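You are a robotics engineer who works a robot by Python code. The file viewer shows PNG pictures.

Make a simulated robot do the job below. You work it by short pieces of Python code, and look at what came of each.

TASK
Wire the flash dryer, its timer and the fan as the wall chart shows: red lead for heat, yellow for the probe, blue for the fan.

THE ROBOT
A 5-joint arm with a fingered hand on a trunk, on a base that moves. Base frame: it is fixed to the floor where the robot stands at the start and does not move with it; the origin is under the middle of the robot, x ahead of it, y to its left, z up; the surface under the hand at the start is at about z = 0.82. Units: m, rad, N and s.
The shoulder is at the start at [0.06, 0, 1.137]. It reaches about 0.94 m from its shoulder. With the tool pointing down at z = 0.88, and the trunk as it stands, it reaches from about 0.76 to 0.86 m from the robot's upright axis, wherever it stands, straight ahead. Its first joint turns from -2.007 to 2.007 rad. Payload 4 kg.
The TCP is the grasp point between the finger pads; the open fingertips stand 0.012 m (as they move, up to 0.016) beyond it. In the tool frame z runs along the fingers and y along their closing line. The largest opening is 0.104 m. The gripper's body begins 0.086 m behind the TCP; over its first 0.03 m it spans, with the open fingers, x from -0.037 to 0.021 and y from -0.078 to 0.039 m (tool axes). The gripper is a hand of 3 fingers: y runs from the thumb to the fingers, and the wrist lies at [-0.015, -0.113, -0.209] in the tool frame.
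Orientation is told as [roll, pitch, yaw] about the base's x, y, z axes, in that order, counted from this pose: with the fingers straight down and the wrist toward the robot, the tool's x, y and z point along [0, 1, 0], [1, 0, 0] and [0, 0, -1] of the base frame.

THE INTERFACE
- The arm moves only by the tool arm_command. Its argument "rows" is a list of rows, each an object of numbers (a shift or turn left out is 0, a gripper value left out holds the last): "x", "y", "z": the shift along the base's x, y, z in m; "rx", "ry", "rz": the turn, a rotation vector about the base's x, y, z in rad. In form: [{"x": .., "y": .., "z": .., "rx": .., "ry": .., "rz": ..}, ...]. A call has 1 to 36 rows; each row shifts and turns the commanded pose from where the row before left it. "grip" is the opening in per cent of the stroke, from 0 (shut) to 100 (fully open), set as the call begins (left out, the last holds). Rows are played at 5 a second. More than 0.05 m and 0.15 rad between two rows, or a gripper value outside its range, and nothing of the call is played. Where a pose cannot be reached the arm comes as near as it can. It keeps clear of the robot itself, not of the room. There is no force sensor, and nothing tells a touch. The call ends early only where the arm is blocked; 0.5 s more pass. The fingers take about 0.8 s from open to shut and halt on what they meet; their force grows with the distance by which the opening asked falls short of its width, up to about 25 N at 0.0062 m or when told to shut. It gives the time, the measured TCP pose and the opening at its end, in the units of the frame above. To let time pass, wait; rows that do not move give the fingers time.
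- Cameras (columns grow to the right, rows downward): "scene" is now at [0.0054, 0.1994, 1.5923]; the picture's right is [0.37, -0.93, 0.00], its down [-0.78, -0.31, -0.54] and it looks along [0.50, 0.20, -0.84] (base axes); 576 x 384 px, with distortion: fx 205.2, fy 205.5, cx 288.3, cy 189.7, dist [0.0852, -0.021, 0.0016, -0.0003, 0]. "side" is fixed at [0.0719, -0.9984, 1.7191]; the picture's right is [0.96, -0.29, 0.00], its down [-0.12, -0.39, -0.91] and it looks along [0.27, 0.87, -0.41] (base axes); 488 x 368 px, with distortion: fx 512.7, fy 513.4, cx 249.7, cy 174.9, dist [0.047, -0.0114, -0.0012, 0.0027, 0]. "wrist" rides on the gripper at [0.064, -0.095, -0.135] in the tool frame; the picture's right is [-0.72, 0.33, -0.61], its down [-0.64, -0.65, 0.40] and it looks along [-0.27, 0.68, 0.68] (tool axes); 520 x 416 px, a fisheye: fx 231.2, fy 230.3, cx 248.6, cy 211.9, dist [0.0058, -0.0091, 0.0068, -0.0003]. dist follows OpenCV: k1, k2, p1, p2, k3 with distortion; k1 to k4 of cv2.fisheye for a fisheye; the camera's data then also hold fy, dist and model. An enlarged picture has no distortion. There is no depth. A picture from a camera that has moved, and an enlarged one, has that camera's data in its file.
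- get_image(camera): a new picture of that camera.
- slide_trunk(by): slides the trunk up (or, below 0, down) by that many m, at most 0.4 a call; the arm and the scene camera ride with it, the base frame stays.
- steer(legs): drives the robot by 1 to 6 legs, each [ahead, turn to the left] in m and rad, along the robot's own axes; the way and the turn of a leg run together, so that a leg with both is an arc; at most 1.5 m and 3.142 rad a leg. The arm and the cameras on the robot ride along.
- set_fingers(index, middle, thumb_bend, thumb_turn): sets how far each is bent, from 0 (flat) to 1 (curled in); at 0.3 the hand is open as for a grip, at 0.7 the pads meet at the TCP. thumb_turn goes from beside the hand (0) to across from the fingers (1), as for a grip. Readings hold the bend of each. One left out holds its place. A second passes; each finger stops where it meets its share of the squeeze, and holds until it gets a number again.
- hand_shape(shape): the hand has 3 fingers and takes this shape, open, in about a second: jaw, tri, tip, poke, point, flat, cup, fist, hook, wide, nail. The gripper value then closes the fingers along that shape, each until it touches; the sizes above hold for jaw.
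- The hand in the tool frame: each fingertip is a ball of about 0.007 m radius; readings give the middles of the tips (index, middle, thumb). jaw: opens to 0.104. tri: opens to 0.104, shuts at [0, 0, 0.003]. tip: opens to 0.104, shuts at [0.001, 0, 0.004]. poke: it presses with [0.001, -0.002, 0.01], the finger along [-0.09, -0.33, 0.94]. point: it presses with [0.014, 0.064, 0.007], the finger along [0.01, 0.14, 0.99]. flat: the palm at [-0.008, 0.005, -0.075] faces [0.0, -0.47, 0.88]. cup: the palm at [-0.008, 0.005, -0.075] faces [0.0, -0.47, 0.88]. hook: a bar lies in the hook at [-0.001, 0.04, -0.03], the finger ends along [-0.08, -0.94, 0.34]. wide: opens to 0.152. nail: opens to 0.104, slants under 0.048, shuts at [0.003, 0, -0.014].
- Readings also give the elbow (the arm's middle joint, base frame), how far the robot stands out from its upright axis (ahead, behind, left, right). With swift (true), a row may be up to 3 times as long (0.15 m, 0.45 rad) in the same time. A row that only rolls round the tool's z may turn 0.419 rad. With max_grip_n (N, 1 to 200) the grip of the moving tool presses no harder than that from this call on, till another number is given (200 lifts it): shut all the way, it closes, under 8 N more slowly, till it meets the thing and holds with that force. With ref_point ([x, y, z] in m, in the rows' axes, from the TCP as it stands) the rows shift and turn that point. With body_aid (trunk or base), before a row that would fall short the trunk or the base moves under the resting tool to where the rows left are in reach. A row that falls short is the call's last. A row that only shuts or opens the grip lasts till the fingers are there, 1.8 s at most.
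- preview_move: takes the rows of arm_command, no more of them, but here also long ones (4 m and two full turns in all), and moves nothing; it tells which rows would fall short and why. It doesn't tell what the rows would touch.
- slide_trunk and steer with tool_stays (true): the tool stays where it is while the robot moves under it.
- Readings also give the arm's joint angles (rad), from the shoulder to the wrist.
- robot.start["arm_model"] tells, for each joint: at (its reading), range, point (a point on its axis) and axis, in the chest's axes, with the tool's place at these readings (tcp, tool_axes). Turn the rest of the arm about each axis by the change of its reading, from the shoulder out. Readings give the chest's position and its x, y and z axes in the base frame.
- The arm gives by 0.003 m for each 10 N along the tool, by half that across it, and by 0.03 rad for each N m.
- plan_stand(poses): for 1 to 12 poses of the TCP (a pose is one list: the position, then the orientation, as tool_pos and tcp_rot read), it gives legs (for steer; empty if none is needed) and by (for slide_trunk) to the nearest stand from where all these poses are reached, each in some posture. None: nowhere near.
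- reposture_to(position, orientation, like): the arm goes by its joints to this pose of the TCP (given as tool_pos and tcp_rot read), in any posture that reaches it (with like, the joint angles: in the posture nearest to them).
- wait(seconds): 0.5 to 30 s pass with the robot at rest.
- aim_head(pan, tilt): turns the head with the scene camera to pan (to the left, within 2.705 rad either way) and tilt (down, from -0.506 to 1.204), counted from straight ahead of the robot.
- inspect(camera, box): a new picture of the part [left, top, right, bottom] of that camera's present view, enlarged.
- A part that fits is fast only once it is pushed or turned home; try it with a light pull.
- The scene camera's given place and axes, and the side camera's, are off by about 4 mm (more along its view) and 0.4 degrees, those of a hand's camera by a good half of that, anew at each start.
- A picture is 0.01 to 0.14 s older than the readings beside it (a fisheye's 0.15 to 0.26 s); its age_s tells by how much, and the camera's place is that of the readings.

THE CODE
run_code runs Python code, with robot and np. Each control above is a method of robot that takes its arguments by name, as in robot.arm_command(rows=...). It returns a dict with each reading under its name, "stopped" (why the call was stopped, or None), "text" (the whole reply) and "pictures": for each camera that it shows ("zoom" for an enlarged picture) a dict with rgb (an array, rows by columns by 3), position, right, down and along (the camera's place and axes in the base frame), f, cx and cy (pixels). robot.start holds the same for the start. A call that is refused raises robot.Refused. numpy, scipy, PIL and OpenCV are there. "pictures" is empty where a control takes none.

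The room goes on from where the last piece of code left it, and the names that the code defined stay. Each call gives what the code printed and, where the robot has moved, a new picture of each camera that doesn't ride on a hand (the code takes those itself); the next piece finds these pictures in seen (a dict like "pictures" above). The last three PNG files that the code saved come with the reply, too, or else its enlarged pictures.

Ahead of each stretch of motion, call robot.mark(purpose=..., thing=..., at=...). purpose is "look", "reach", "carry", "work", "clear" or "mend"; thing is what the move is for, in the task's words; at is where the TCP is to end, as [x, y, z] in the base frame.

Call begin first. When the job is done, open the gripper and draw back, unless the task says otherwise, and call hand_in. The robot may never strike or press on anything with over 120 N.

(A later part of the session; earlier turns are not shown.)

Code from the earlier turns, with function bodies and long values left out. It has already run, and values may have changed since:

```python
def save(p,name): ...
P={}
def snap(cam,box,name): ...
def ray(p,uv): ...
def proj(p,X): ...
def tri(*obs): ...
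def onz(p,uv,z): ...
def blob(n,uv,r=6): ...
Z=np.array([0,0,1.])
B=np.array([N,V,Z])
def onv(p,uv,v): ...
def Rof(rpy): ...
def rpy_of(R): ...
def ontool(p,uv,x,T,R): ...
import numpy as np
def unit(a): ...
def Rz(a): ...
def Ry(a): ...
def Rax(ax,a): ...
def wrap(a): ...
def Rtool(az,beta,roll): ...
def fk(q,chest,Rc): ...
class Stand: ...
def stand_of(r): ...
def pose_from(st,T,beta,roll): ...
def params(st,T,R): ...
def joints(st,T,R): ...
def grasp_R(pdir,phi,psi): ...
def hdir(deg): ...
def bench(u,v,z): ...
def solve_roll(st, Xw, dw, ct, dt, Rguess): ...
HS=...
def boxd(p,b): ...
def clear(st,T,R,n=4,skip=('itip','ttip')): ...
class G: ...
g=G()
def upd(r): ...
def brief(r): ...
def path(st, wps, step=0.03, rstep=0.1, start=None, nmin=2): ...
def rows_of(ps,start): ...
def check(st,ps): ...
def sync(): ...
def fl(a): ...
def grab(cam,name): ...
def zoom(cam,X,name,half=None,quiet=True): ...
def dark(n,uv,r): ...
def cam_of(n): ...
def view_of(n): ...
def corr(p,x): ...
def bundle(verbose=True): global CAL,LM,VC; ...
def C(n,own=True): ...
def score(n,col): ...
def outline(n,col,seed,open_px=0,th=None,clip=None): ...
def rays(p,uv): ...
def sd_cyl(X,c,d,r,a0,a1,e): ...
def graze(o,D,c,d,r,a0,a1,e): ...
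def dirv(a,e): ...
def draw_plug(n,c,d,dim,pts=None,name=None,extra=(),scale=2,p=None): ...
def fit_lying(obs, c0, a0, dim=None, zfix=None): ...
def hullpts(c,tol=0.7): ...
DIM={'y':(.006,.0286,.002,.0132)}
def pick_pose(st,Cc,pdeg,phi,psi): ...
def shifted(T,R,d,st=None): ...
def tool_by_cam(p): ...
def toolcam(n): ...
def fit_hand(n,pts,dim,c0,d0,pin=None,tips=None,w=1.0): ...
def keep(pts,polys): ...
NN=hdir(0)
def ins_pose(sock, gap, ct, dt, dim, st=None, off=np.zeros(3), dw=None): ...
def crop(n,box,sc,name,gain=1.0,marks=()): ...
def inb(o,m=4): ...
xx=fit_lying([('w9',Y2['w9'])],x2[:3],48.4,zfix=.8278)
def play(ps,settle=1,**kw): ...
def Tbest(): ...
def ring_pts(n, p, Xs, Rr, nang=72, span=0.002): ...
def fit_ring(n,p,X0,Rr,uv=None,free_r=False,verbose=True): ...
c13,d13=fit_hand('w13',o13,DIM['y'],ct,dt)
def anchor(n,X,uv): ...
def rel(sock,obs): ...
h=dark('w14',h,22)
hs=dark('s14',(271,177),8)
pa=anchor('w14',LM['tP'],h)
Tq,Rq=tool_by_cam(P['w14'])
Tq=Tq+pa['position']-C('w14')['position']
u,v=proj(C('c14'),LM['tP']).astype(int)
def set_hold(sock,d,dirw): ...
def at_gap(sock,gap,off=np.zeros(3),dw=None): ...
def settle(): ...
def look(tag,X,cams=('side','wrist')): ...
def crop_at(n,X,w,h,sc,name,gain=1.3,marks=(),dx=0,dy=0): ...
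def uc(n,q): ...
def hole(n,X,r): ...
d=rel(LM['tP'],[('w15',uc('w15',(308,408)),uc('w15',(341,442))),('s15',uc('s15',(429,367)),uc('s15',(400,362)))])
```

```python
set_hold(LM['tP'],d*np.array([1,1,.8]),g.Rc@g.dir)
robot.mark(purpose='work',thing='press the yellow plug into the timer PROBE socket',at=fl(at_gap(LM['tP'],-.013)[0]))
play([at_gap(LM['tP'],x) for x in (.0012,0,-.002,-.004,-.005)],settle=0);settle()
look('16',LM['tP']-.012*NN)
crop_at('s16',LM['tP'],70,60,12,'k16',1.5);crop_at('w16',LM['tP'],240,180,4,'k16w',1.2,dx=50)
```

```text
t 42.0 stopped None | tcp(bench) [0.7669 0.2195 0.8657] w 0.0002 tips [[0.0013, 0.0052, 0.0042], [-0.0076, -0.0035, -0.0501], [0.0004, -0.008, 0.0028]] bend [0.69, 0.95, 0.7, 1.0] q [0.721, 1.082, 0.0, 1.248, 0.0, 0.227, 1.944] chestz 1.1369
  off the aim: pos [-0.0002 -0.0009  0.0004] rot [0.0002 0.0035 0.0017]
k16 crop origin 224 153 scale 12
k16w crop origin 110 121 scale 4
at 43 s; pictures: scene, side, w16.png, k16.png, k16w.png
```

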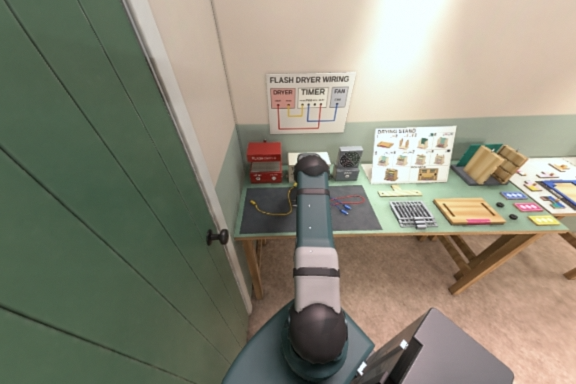

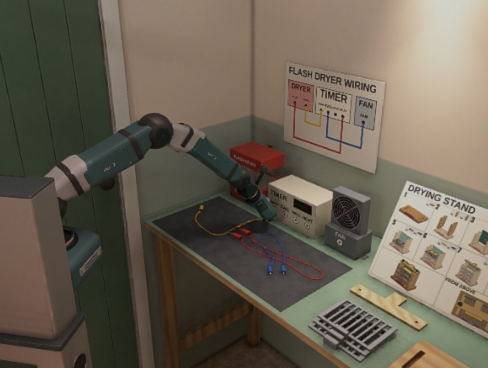

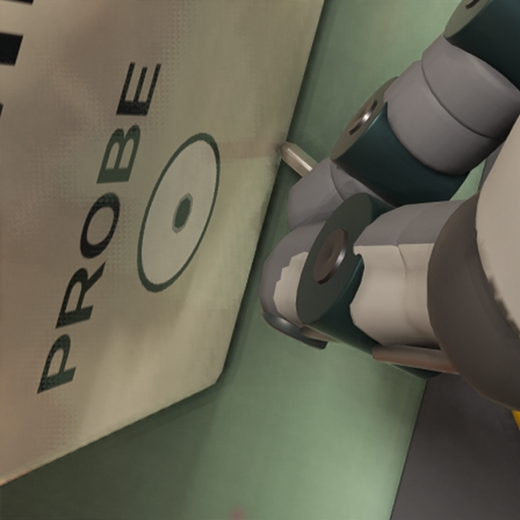

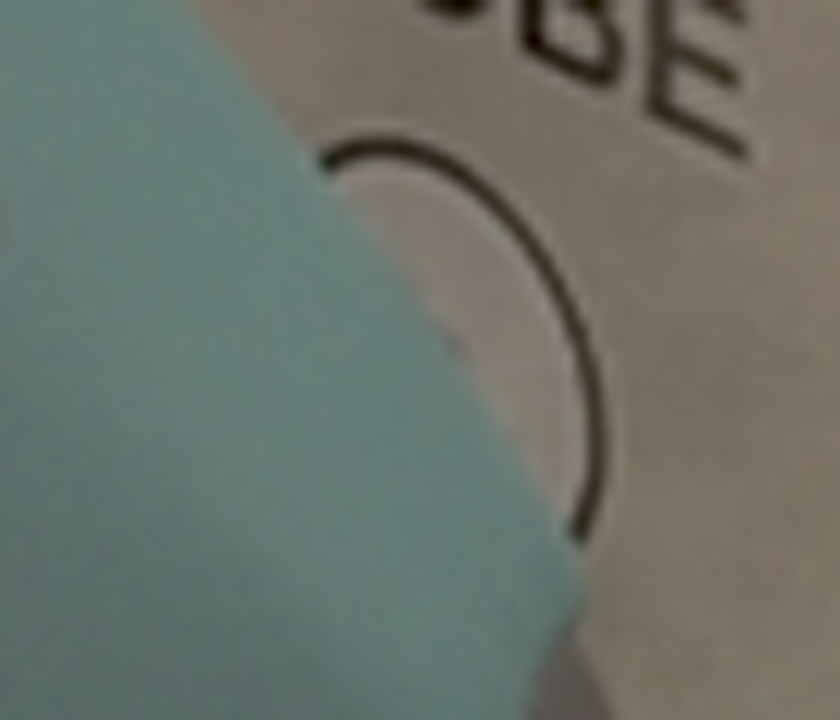

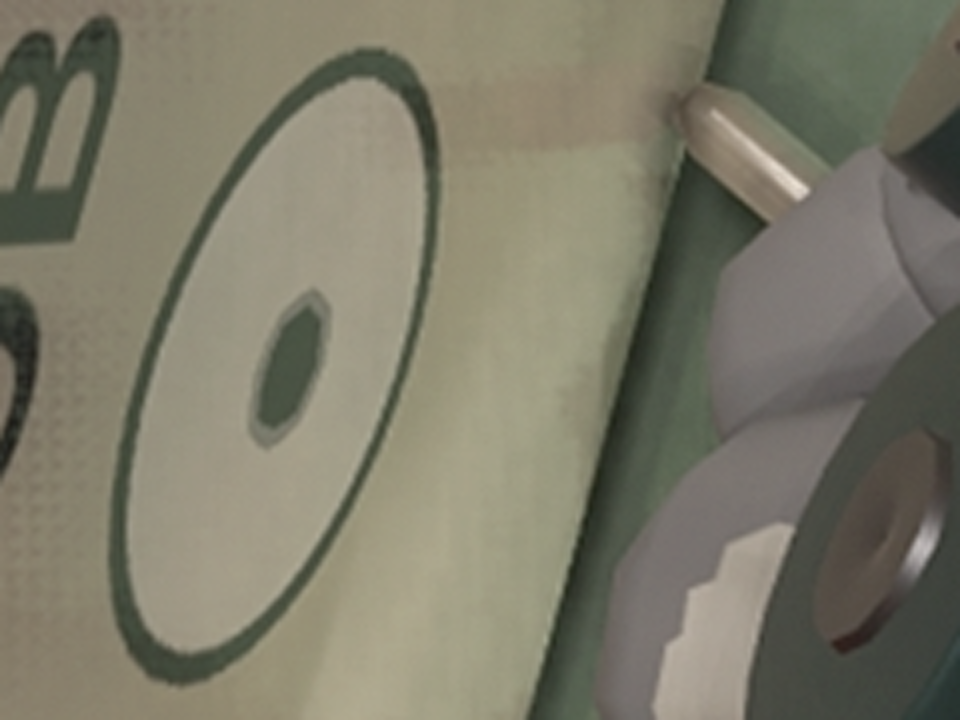

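```python
tipT=np.array([0.0193,0.0004,0.0254])
for n,hh in (('w14',h),('w15',uc('w15',(308,408))),('w16',uc('w16',(290,369)))):
    p=C(n);X,_=fit_ring(n,p,LM['tP'],.01145,uv=hh,verbose=False);Tq,Rq=tool_by_cam(P[n])
    pa=anchor(n,LM['tP'],hh)
    print(n,'by ring size',B@(Tq+Rq@tipT-X),'by pose',B@(Tq+pa['position']-p['position']+Rq@tipT-LM['tP']))
grab('wrist','w16f');look('17',bench(.74,.27,.83),('side','scene'))
```

```text
w14 by ring size [-0.0122 -0.0004 -0.0018] by pose [-0.0118 -0.0005 -0.0019]
w15 by ring size [-0.0025  0.0008  0.0009] by pose [-0.0021  0.0008  0.0005]
w16 by ring size [ 0.0048 -0.0007  0.0001] by pose [ 0.005  -0.0009  0.0003]
at 45 s; pictures: w16f.png, s17.png, c17.png
```

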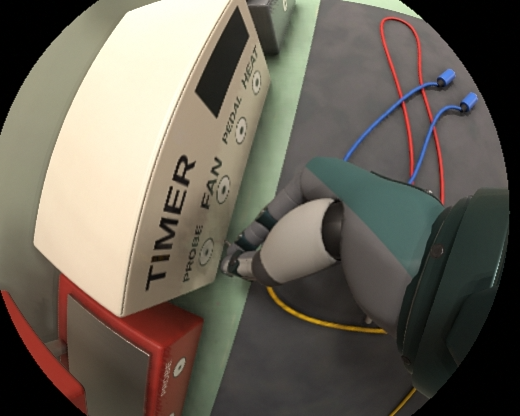

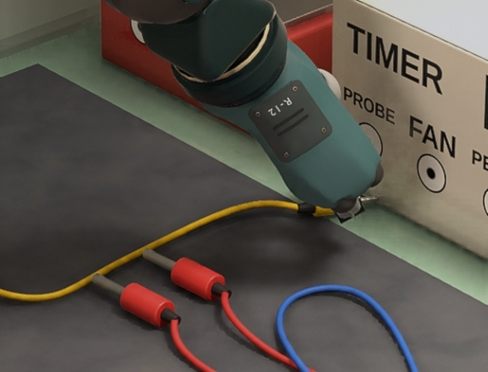

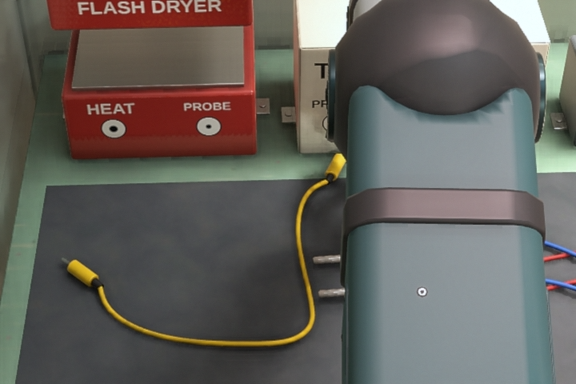

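```python
Cg=np.array(xx[:3]);Cg[2]=.829
Tg,Rg,a=pick_pose(g.st,Cg,48.4,35,-4);print(a)
ps=path(g.st,[shifted(g.Tc,g.Rc,bench(-.035,.008,.012)),shifted(Tg,Rg,bench(.01,-.05,.06)),shifted(Tg,Rg,bench(0,-.012,.05))],step=.03,rstep=.11);check(g.st,ps)
robot.mark(purpose='mend',thing='yellow lead: take it anew by the free plug',at=fl(Tg))
play(ps,settle=0)
r=upd(robot.hand_shape(shape='nail'));brief(r)
r=upd(robot.arm_command(rows=[{}],grip=22));brief(r);settle()
zoom('side',g.T,'s18');zoom('scene',g.T,'c18');zoom('wrist',g.T-.012*g.R[:,2],'w18',half=50)
```

```text
65.9296246489158
23 rows; least clearance (0.0297, 'mPIP', 'table') joint margins [1.2366 1.1258 0.7897 1.7444 1.0566]
t 50.0 stopped None | tcp(bench) [0.6391 0.4396 0.8821] w 0.0002 tips [[0.0022, 0.0033, 0.004], [-0.0082, -0.0039, -0.0479], [0.0003, -0.0078, 0.0039]] bend [0.69, 0.93, 0.7, 1.0] q [0.405, 0.836, 0.0, 1.766, 0.0, -0.264, 0.92] chestz 1.1369
  off the aim: pos [ 0.0012 -0.0001  0.0007] rot [ 0.0006  0.001  -0.0002]
t 50.9 stopped None | tcp(bench) [0.639  0.4396 0.8821] w 0.0941 tips [[0.0004, 0.0532, 0.0043], [-0.0082, -0.0039, -0.0479], [0.0004, -0.0555, 0.0027]] bend [0.34, 0.93, 0.33, 0.98] q [0.405, 0.836, 0.0, 1.766, 0.0, -0.264, 0.92] chestz 1.1369
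t 53.0 stopped None | tcp(bench) [0.639  0.4396 0.8821] w 0.0236 tips [[0.0023, 0.0174, -0.0139], [-0.0087, -0.0039, -0.0488], [0.0021, -0.0202, -0.0142]] bend [0.72, 0.93, 0.5, 1.0] q [0.405, 0.836, 0.0, 1.766, 0.0, -0.264, 0.92] chestz 1.1369
at 54 s; pictures: scene, side, s18.png, c18.png, w18.png
```

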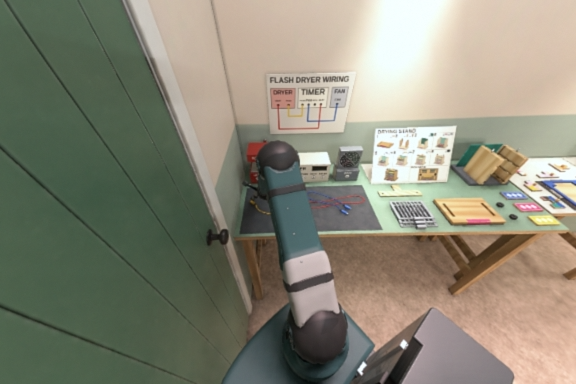

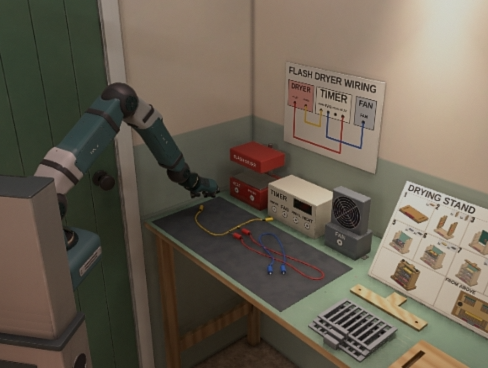

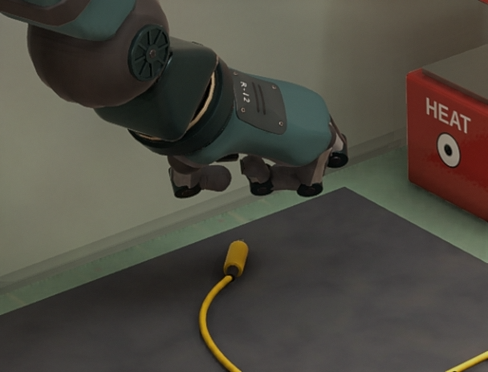

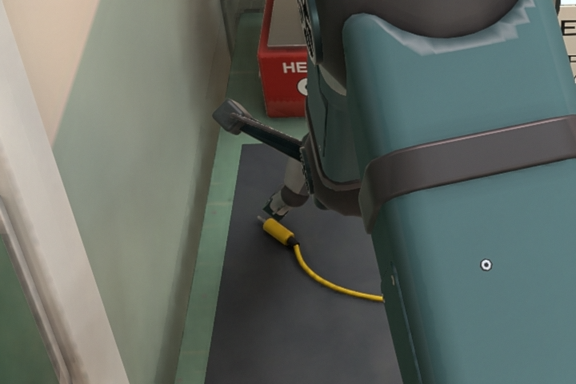

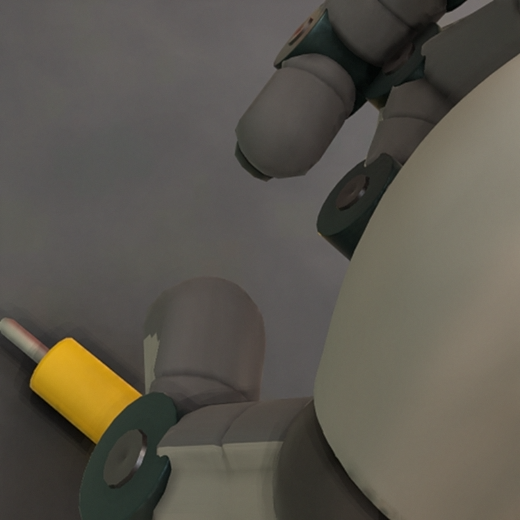

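```python
Tb,Rb=Tbest();tp=np.array(g.r['fingertips'])
def tp_on(n,uv,x):
    if n[0]=='w': o,d=ray(toolcam(n),uv)
    else: o,d=ray(C(n),uv);o=Rb.T@(o-Tb);d=Rb.T@d
    return o+d*(x-o[0])/d[0]
for x in (.008,.010,.012): print('thumb IP +x disc',tp_on('w18',(122,457),x),'index DIP +x disc',tp_on('w18',(300,30),x+.002))
print('mid DIP +x disc',tp_on('w18',(353,193),-.003))
print('nail end',tp_on('w18',(250,168),.002))
u,v=proj(C('s18'),g.T).astype(int)
crop('s18',(150,110,360,215),5,'k18',1.8,[proj(C('s18'),Tb+Rb@t) for t in tp])
crop('w18',(60,0,420,520),2,'k18w',1.5,[proj(toolcam('w18'),t) for t in tp])
print(Rb.T@ray(C('s18'),(240,180))[1])
for nm,uv,xs in (('thumb IP -x',(183,193),(-.008,)),('mid DIP -x',(260,188),(-.018,-.022)),('mid PIP -x',(310,189),(-.02,-.024)),('idx PIP -x',(337,160),(0,.004))):
    print(nm,[tp_on('s18',uv,x) for x in xs])
```

```text
thumb IP +x disc [ 0.008  -0.0416 -0.0229] index DIP +x disc [ 0.01    0.031  -0.0236]
thumb IP +x disc [ 0.01   -0.0435 -0.0271] index DIP +x disc [ 0.012   0.0261 -0.028 ]
thumb IP +x disc [ 0.012  -0.0454 -0.0313] index DIP +x disc [ 0.014   0.0213 -0.0323]
mid DIP +x disc [-0.003   0.0032 -0.0331]
nail end [ 0.002   0.0141 -0.0104]
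[0.4776 0.1908 0.8576]
thumb IP -x [array([-0.008 , -0.042 , -0.0167])]
mid DIP -x [array([-0.018 ,  0.001 , -0.0349]), array([-0.022 , -0.0007, -0.0422])]
mid PIP -x [array([-0.02  ,  0.0316, -0.0334]), array([-0.024 ,  0.0298, -0.0406])]
idx PIP -x [array([ 0.    ,  0.0519, -0.0313]), array([ 0.004 ,  0.0537, -0.0242])]
at 54 s; pictures: k18.png, k18w.png
```

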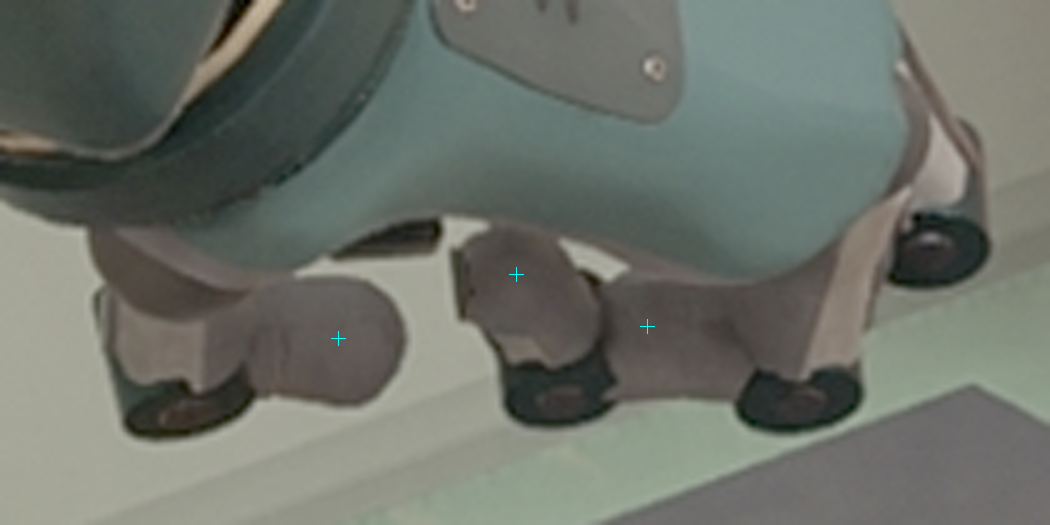

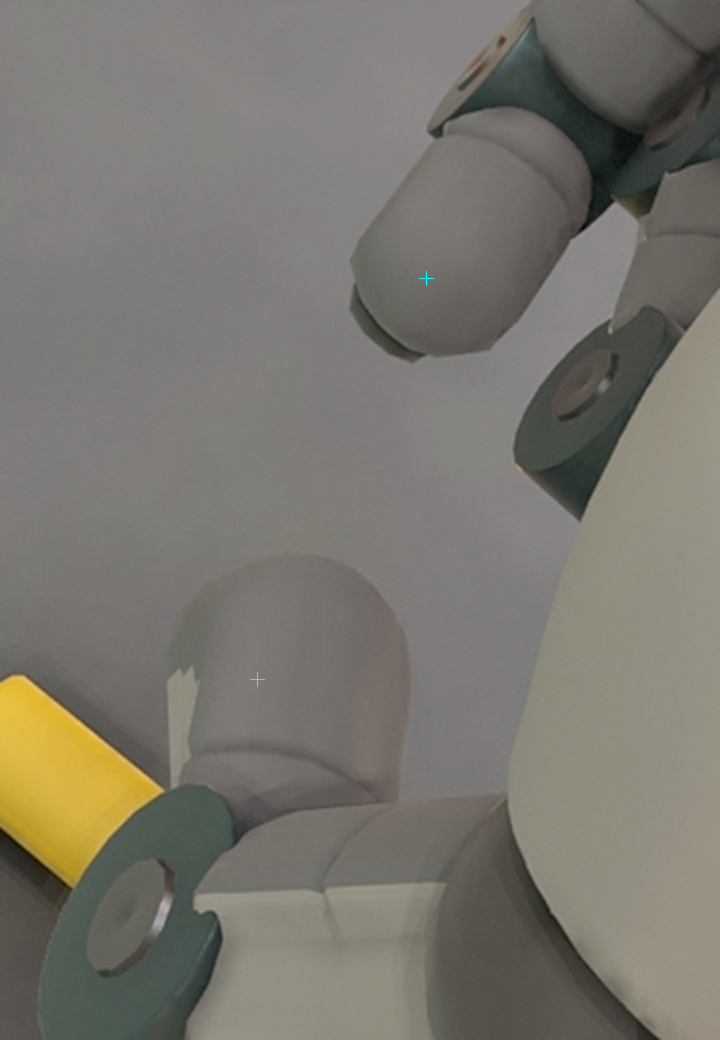

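```python
HS_tip=dict(HS)
HS.update({'itip':((.002,.013,-.014),.007),'ttip':((.002,-.013,-.014),.007),'iDIP':((.003,.028,-.024),.010),'iPIP':((.009,.048,-.034),.011),'iMCP':((.011,.032,-.06),.013),
 'tIP':((.001,-.037,-.022),.011),'mDIP':((-.011,.002,-.035),.009),'mPIP':((-.014,.031,-.036),.010)})
o=inb(hullpts(outline('w18','y',(75,385),7)));o=keep(o,[[(90,450),(110,405),(150,385),(160,460)]])
x2b=fit_lying([('w18',o)],xx[:3],48.4,dim=DIM['y'],zfix=.8285)
ob=[('s18',hullpts(outline('s18','y',(237,255),5))),('c18',hullpts(outline('c18','y',(278,231),5)))];fit_lying(ob,xx[:3],48.4,zfix=.8285)
CT=(tp[0]+tp[2])/2;print(CT)
Cg=x2b[:3]-0.0015*hdir(48.4);Cg[2]=0.8350
Tg,Rg,a=pick_pose(g.st,Cg,48.4,28,0);print(a,B@Tg)
ps=path(g.st,[shifted(Tg,Rg,.018*Z),(Tg,Rg)],step=.012,rstep=.06);check(g.st,ps);print(clear(g.st,Tg,Rg,6))
```

```text
fit [0.6396 0.4549 0.8285] [46.6405  1.6948  0.006   0.0287] med res mm 0.02429634759643345
fit [0.6398 0.4549 0.8295] [46.1957 -0.6736  0.0061  0.0268] med res mm 0.10701647746495531
[ 0.0022 -0.0003 -0.0143]
74.26473325452437 [0.6402 0.4584 0.8214]
8 rows; least clearance (0.0103, 'tIP', 'table') joint margins [1.5544 1.1584 0.8096 1.7196 2.1062]
[(0.0103, 'tIP', 'table'), (0.014, 'iDIP', 'table'), (0.0166, 'mPIP', 'table'), (0.0181, 'mDIP', 'table'), (0.0246, 'iPIP', 'table'), (0.0298, 'mtip', 'table')]
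at 54 s; pictures: none, as the robot has not moved
```

```python
Cg=x2b[:3]-0.001*hdir(46.5);Cg[2]=0.8335
Tg,Rg,a=pick_pose(g.st,Cg,46.5,30,-1.5);print(a,B@Tg)
ps=path(g.st,[shifted(Tg,Rg,.018*Z),(Tg,Rg)],step=.012,rstep=.06)
robot.mark(purpose='reach',thing='yellow lead, free plug',at=fl(Tg))
play(ps,settle=0);settle();brief(g.r)
zoom('side',g.T,'s19');zoom('scene',g.T,'c19');zoom('wrist',Cg,'w19',half=50)
```

```text
71.78619403290107 [0.6405 0.4592 0.82  ]
t 55.4 stopped None | tcp(bench) [0.6418 0.4586 0.8201] w 0.024 tips [[0.002, 0.0189, -0.0137], [-0.0086, -0.0038, -0.0474], [0.0023, -0.0195, -0.0149]] bend [0.72, 0.93, 0.5, 1.0] q [0.374, 0.993, 0.0, 1.656, 0.0, -0.291, 0.789] chestz 1.1369
  off the aim: pos [ 0.0013 -0.0006  0.0001] rot [ 0.0041  0.0016 -0.0041]
t 55.9 stopped None | tcp(bench) [0.6416 0.4585 0.8204] w 0.024 tips [[0.002, 0.0189, -0.0137], [-0.0086, -0.0038, -0.0474], [0.0023, -0.0195, -0.0149]] bend [0.72, 0.93, 0.5, 1.0] q [0.374, 0.993, 0.0, 1.656, 0.0, -0.291, 0.789] chestz 1.1369
at 56 s; pictures: scene, side, s19.png, c19.png, w19.png
```

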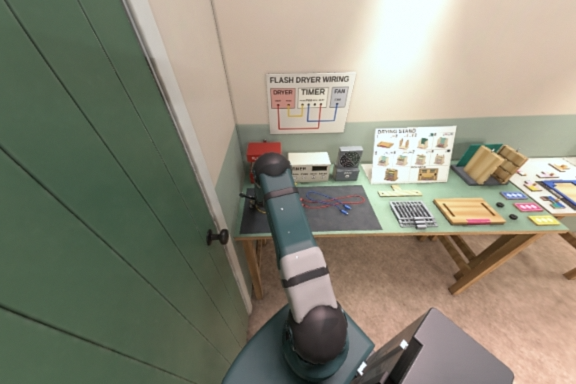

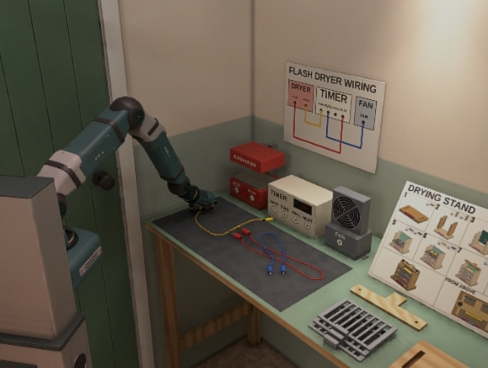

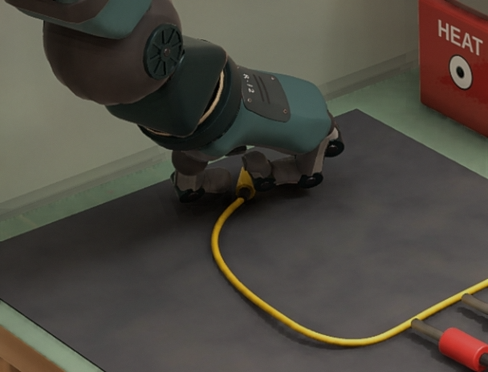

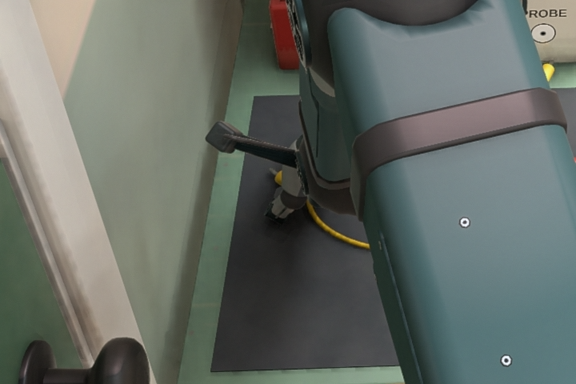

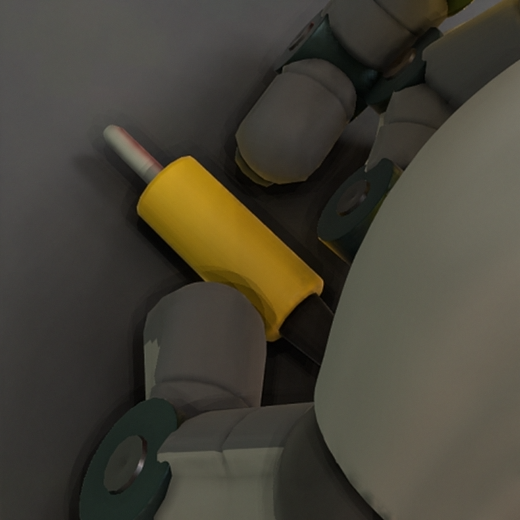

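```python
Cg[2]=0.8310
Tg,Rg,a=pick_pose(g.st,Cg,46.5,30,1.0);print(a,B@Tg)
play(path(g.st,[(Tg,Rg)],step=.002,rstep=.02),settle=0);settle();brief(g.r)
Tb,Rb=Tbest();print(B@(Tb-g.Tc),[(Tb+Rb@np.array(t))[2] for t in g.r['fingertips']])
zoom('wrist',Cg,'w20',half=50)
```

```text
73.14635913003924 [0.6409 0.4591 0.8175]
t 57.1 stopped None | tcp(bench) [0.64   0.4592 0.8175] w 0.024 tips [[0.002, 0.0189, -0.0137], [-0.0086, -0.0038, -0.0474], [0.0023, -0.0195, -0.0149]] bend [0.72, 0.93, 0.5, 1.0] q [0.374, 1.002, 0.0, 1.667, 0.0, -0.347, 0.749] chestz 1.1369
  off the aim: pos [-0.0009  0.0001 -0.    ] rot [-0.0033  0.0015  0.0022]
t 57.6 stopped None | tcp(bench) [0.6402 0.4592 0.8172] w 0.024 tips [[0.002, 0.0189, -0.0137], [-0.0086, -0.0038, -0.0474], [0.0023, -0.0195, -0.0149]] bend [0.72, 0.93, 0.5, 1.0] q [0.374, 1.002, 0.0, 1.667, 0.0, -0.347, 0.749] chestz 1.1369
[-0.0008 -0.     -0.0005] [np.float64(0.8302471861261626), np.float64(0.8538393522668429), np.float64(0.830815450956304)]
at 58 s; pictures: scene, side, w20.png
```

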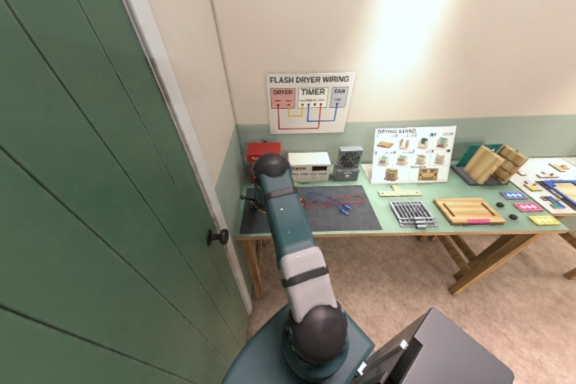

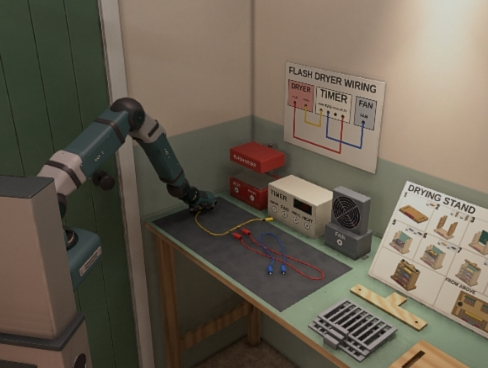

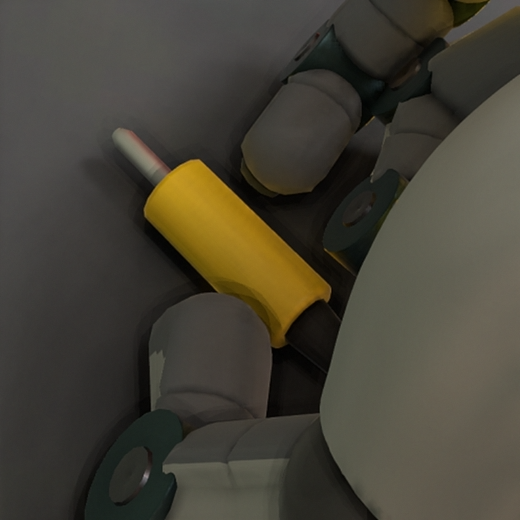

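```python
play([shifted(g.Tc,g.Rc,-h*Z) for h in (.0012,.002)],settle=0);settle();brief(g.r)
Tb,Rb=Tbest();print(B@(Tb-g.Tc),[(Tb+Rb@np.array(t))[2] for t in g.r['fingertips']])
zoom('wrist',Cg,'w21',half=50)
for n in ('w19','w20','w21'):
    o=keep(hullpts(outline(n,'y',(200,215),7)),[[(205,280),(290,290),(290,360),(200,330)]])
    c,d_=fit_hand(n,o,DIM['y'],CT,unit([.78,.42,.45]));print('   in world axes rel. to TCP',B@(g.R@c))
```

```text
t 58.2 stopped None | tcp(bench) [0.6411 0.4593 0.8166] w 0.024 tips [[0.002, 0.0189, -0.0137], [-0.0086, -0.0038, -0.0474], [0.0023, -0.0195, -0.0149]] bend [0.72, 0.93, 0.5, 1.0] q [0.374, 1.005, 0.0, 1.665, 0.0, -0.347, 0.749] chestz 1.137
  off the aim: pos [0.0002 0.0002 0.0011] rot [-0.0031  0.0024  0.0021]
t 58.7 stopped None | tcp(bench) [0.6408 0.4592 0.8165] w 0.0235 tips [[0.002, 0.0189, -0.0137], [-0.0086, -0.0038, -0.0474], [0.0037, -0.0189, -0.0151]] bend [0.72, 0.93, 0.5, 1.0] q [0.374, 1.005, 0.0, 1.665, 0.0, -0.347, 0.749] chestz 1.1369
[-0.0009 -0.0002  0.0008] [np.float64(0.8295301376027355), np.float64(0.853155105708899), np.float64(0.8310158111442049)]
w19 c [ 0.0003  0.0006 -0.0104] d [0.8319 0.3942 0.3904] phi 25.1 skew 23.2 res mm 0.028999999999999998
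   in world axes rel. to TCP [-0.0009 -0.0048  0.0092]
w20 c [ 0.0011  0.0009 -0.0114] d [0.824  0.4122 0.3887] phi 25.3 skew 24.3 res mm 0.037
   in world axes rel. to TCP [-0.0006 -0.0047  0.0105]
w21 c [ 0.0016  0.0013 -0.012 ] d [0.8183 0.418  0.3946] phi 25.7 skew 24.7 res mm 0.032
   in world axes rel. to TCP [-0.0002 -0.0047  0.0113]
at 59 s; pictures: scene, side, w21.png
```

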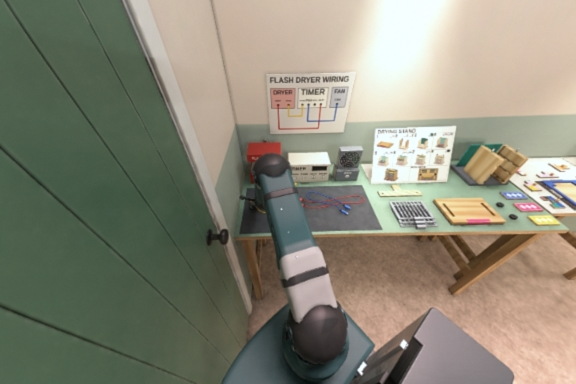

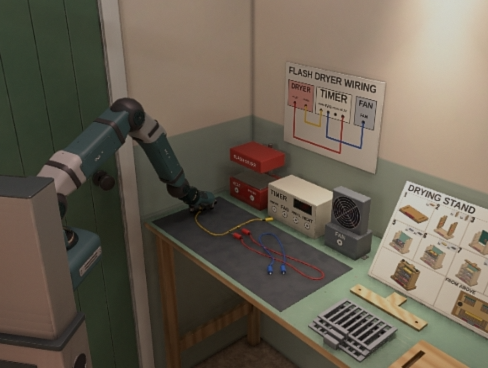

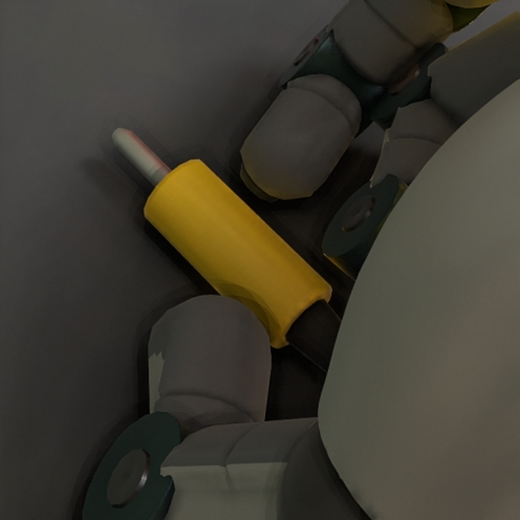

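```python
r=upd(robot.arm_command(rows=[{}],grip=0,max_grip_n=5));brief(r);settle();brief(g.r)
zoom('side',g.T,'s22');zoom('wrist',Cg,'w22',half=50)
u,v=proj(C('s22'),Cg).astype(int);crop('s22',(u-80,v-40,u+80,v+40),6,'k22',2.0);crop('w22',(0,0,520,520),2,'k22w',1.8)
```

```text
t 60.2 stopped None | tcp(bench) [0.642  0.4582 0.8159] w 0.0085 tips [[0.0025, 0.0096, -0.0139], [-0.0086, -0.0042, -0.0522], [0.0036, -0.0135, -0.0151]] bend [0.74, 0.96, 0.5, 1.0] q [0.374, 1.007, 0.0, 1.665, 0.0, -0.349, 0.749] chestz 1.1369
t 60.7 stopped None | tcp(bench) [0.642  0.4581 0.8161] w 0.0083 tips [[0.0047, 0.0098, -0.0145], [-0.0086, -0.0029, -0.0543], [0.003, -0.0135, -0.0153]] bend [0.74, 0.97, 0.5, 1.0] q [0.374, 1.005, 0.0, 1.665, 0.0, -0.349, 0.749] chestz 1.1369
at 61 s; pictures: scene, side, w22.png, k22.png, k22w.png
```

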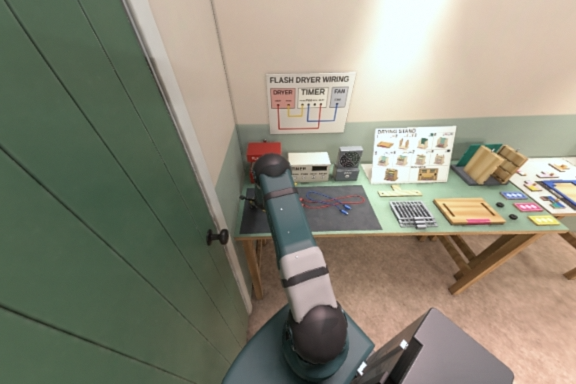

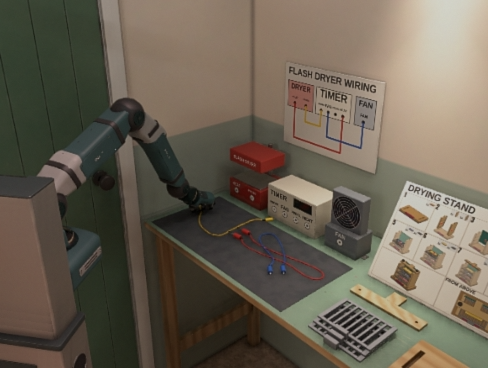

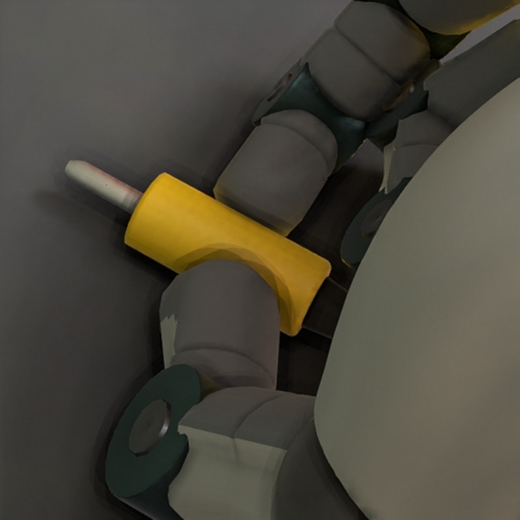

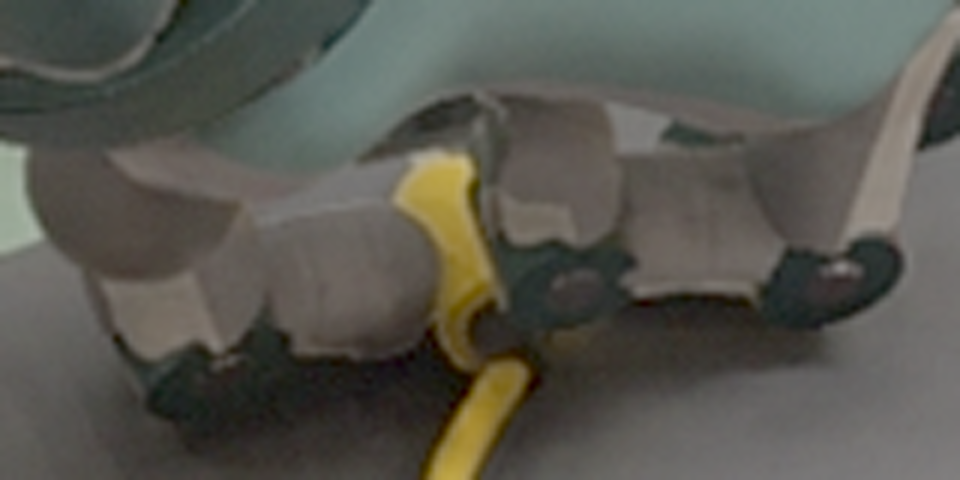

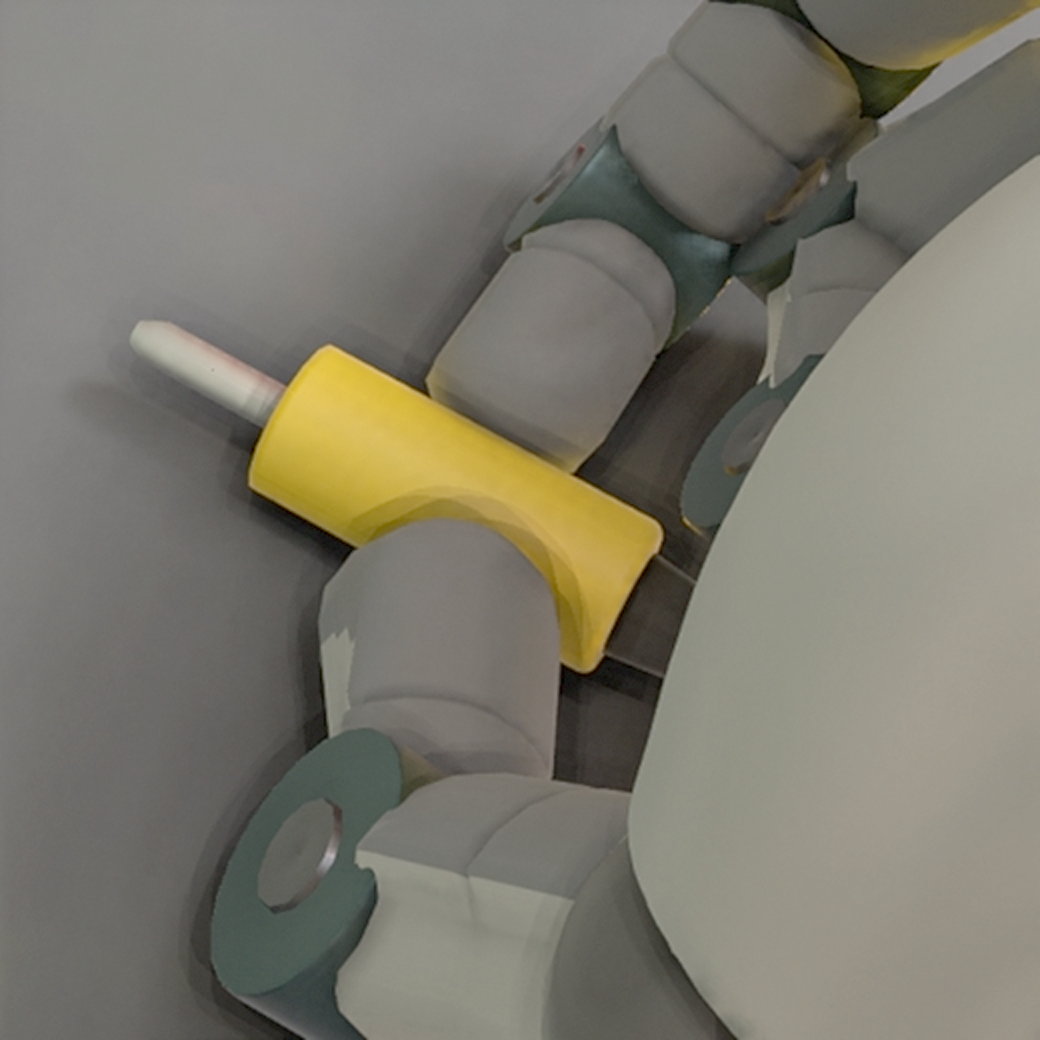

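```python
def hand_fit(n,col,seed,polys,d0,c0=None,draw=True):
    o=keep(inb(hullpts(outline(n,col,seed,7))),polys)
    c,d_=fit_hand(n,o,DIM[col],CT if c0 is None else c0,d0);t=np.array(g.r['fingertips']);m=(t[0]+t[2])/2;y=unit(t[0]-t[2]);up=np.cross(y,d_);up*=-np.sign(up[2])
    print('  tips to axis',[round(float(np.linalg.norm(np.cross(x-c,d_))),4) for x in (t[0],t[2])],'axis deeper than the tips by',round(float((c-m)@up),4),'centre ahead by',round(float((c-m)@d_),4),'world dir',B@g.R@d_)
    if draw: draw_plug(n,c,d_,DIM[col],o,extra=[t[0],t[2]],p=toolcam(n))
    return c,d_
c22,d22=hand_fit('w22','y',(190,220),[[(182,278),(200,250),(260,250),(283,300),(280,335),(182,335)]],unit([.9,.1,.35]))
```

```text
w22 c [ 0.0028  0.0002 -0.0117] d [0.8998 0.0932 0.4263] phi 25.3 skew 5.3 res mm 0.048
  tips to axis [0.01, 0.014] axis deeper than the tips by -0.0033 centre ahead by 0.0006 world dir [0.3737 0.9242 0.0787]
at 61 s; pictures: ov_w22.png
```

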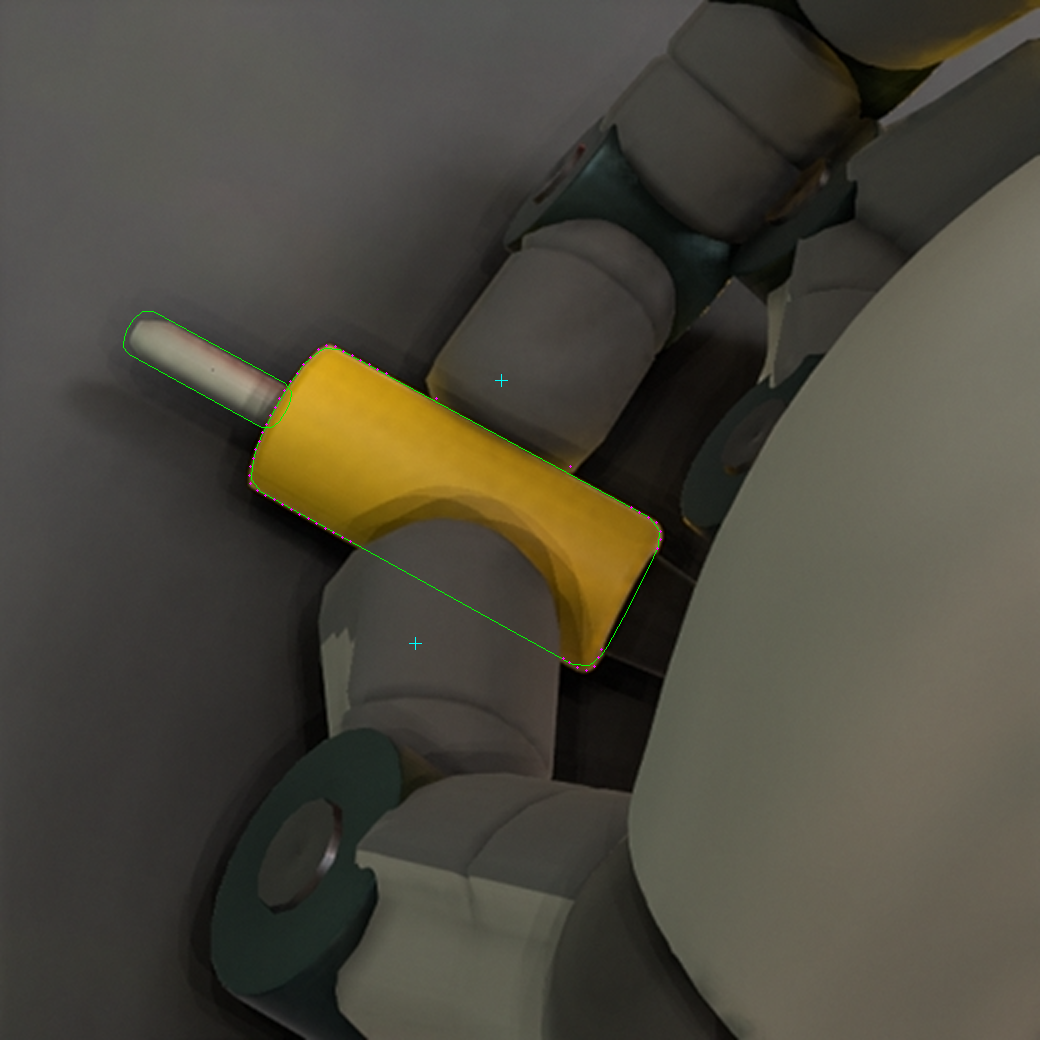

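```python
robot.mark(purpose='carry',thing='yellow plug to the dryer PROBE socket',at=fl(LM['dP']-.012*NN-.012*Z))
play([shifted(g.Tc,g.Rc,h*Z) for h in (.003,.007,.009)],settle=0);settle();brief(g.r)
zoom('wrist',g.T+g.R@CT,'w23',half=50)
c23,d23=hand_fit('w23','y',(190,220),[[(182,278),(200,250),(260,250),(283,300),(280,335),(182,335)]],d22)
```

```text
t 61.6 stopped None | tcp(bench) [0.6408 0.4582 0.8246] w 0.0069 tips [[0.0029, 0.0101, -0.0136], [-0.0086, -0.0029, -0.0543], [0.0019, -0.0137, -0.015]] bend [0.74, 0.97, 0.5, 1.0] q [0.374, 0.984, 0.0, 1.677, 0.0, -0.339, 0.749] chestz 1.1369
  off the aim: pos [-0.0001 -0.0009  0.0001] rot [-0.0031  0.0024  0.0021]
t 62.1 stopped None | tcp(bench) [0.6407 0.4583 0.8245] w 0.0069 tips [[0.0029, 0.0101, -0.0136], [-0.0086, -0.0029, -0.0543], [0.0019, -0.0137, -0.015]] bend [0.74, 0.97, 0.5, 1.0] q [0.374, 0.984, 0.0, 1.677, 0.0, -0.339, 0.749] chestz 1.1369
w23 c [ 0.0027 -0.0002 -0.0108] d [0.9086 0.0727 0.4114] phi 24.4 skew 4.2 res mm 0.06
  tips to axis [0.0107, 0.0137] axis deeper than the tips by -0.003 centre ahead by 0.0018 world dir [0.3539 0.9304 0.0957]
at 62 s; pictures: scene, side, w23.png, ov_w23.png
```

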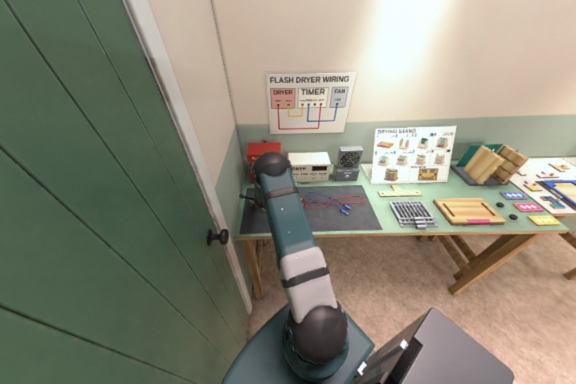

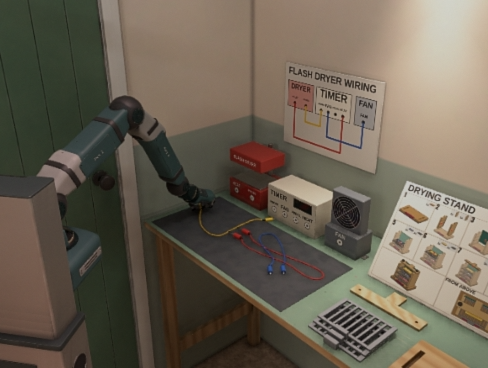

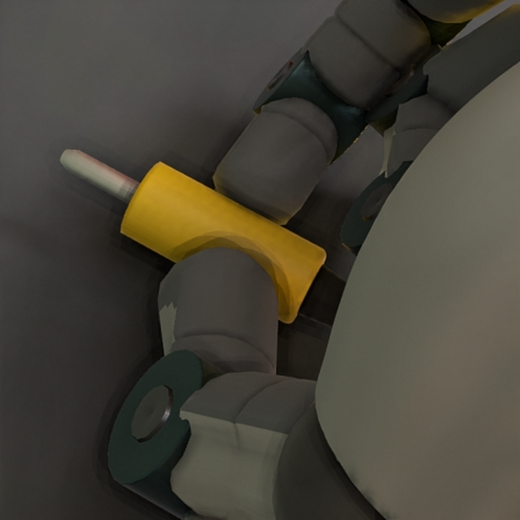

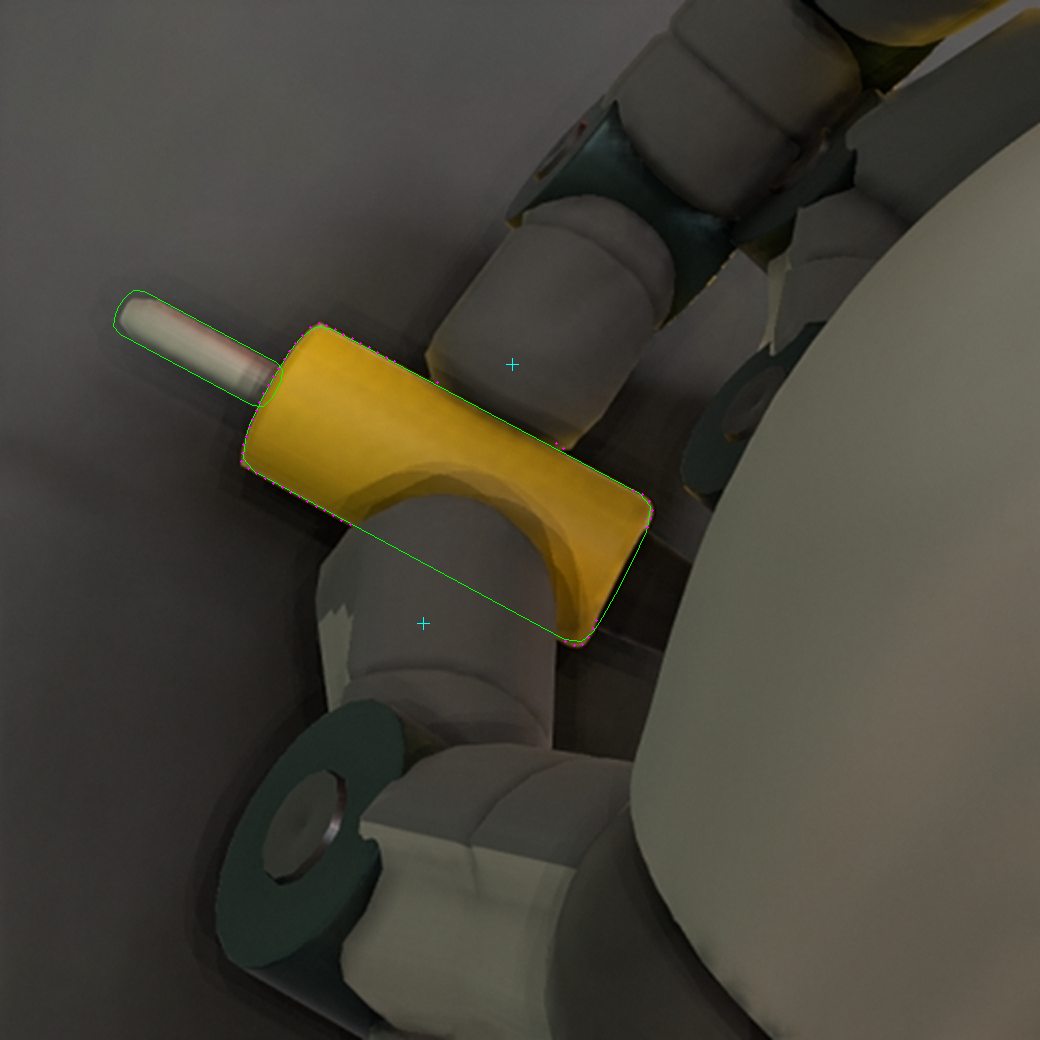

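```python
r=upd(robot.arm_command(rows=[{}],grip=0,max_grip_n=12));brief(r);settle();brief(g.r)
zoom('side',g.T,'s24');zoom('wrist',g.T+g.R@CT,'w24',half=50)
u,v=proj(C('s24'),g.T+g.R@CT).astype(int);crop('s24',(u-80,v-40,u+80,v+40),6,'k24',2.0)
c24,d24=hand_fit('w24','y',(190,220),[[(182,268),(200,240),(260,240),(283,290),(280,325),(182,325)]],d22)
```

```text
t 62.8 stopped None | tcp(bench) [0.6408 0.4583 0.8245] w 0.0064 tips [[0.0048, 0.009, -0.013], [-0.0095, -0.0028, -0.0558], [0.0024, -0.0128, -0.0153]] bend [0.75, 0.99, 0.5, 1.0] q [0.374, 0.984, 0.0, 1.677, 0.0, -0.339, 0.749] chestz 1.1369
t 63.3 stopped None | tcp(bench) [0.6408 0.4583 0.8245] w 0.0064 tips [[0.0048, 0.009, -0.013], [-0.0093, -0.0022, -0.0571], [0.0024, -0.0128, -0.0153]] bend [0.75, 1.0, 0.5, 1.0] q [0.374, 0.984, 0.0, 1.677, 0.0, -0.339, 0.749] chestz 1.1369
w24 c [ 0.0029  0.0002 -0.0105] d [0.8946 0.0514 0.444 ] phi 26.4 skew 2.9 res mm 0.10400000000000001
  tips to axis [0.0093, 0.0135] axis deeper than the tips by -0.0035 centre ahead by 0.0011 world dir [0.3352 0.9402 0.0601]
at 63 s; pictures: scene, side, w24.png, k24.png, ov_w24.png
```

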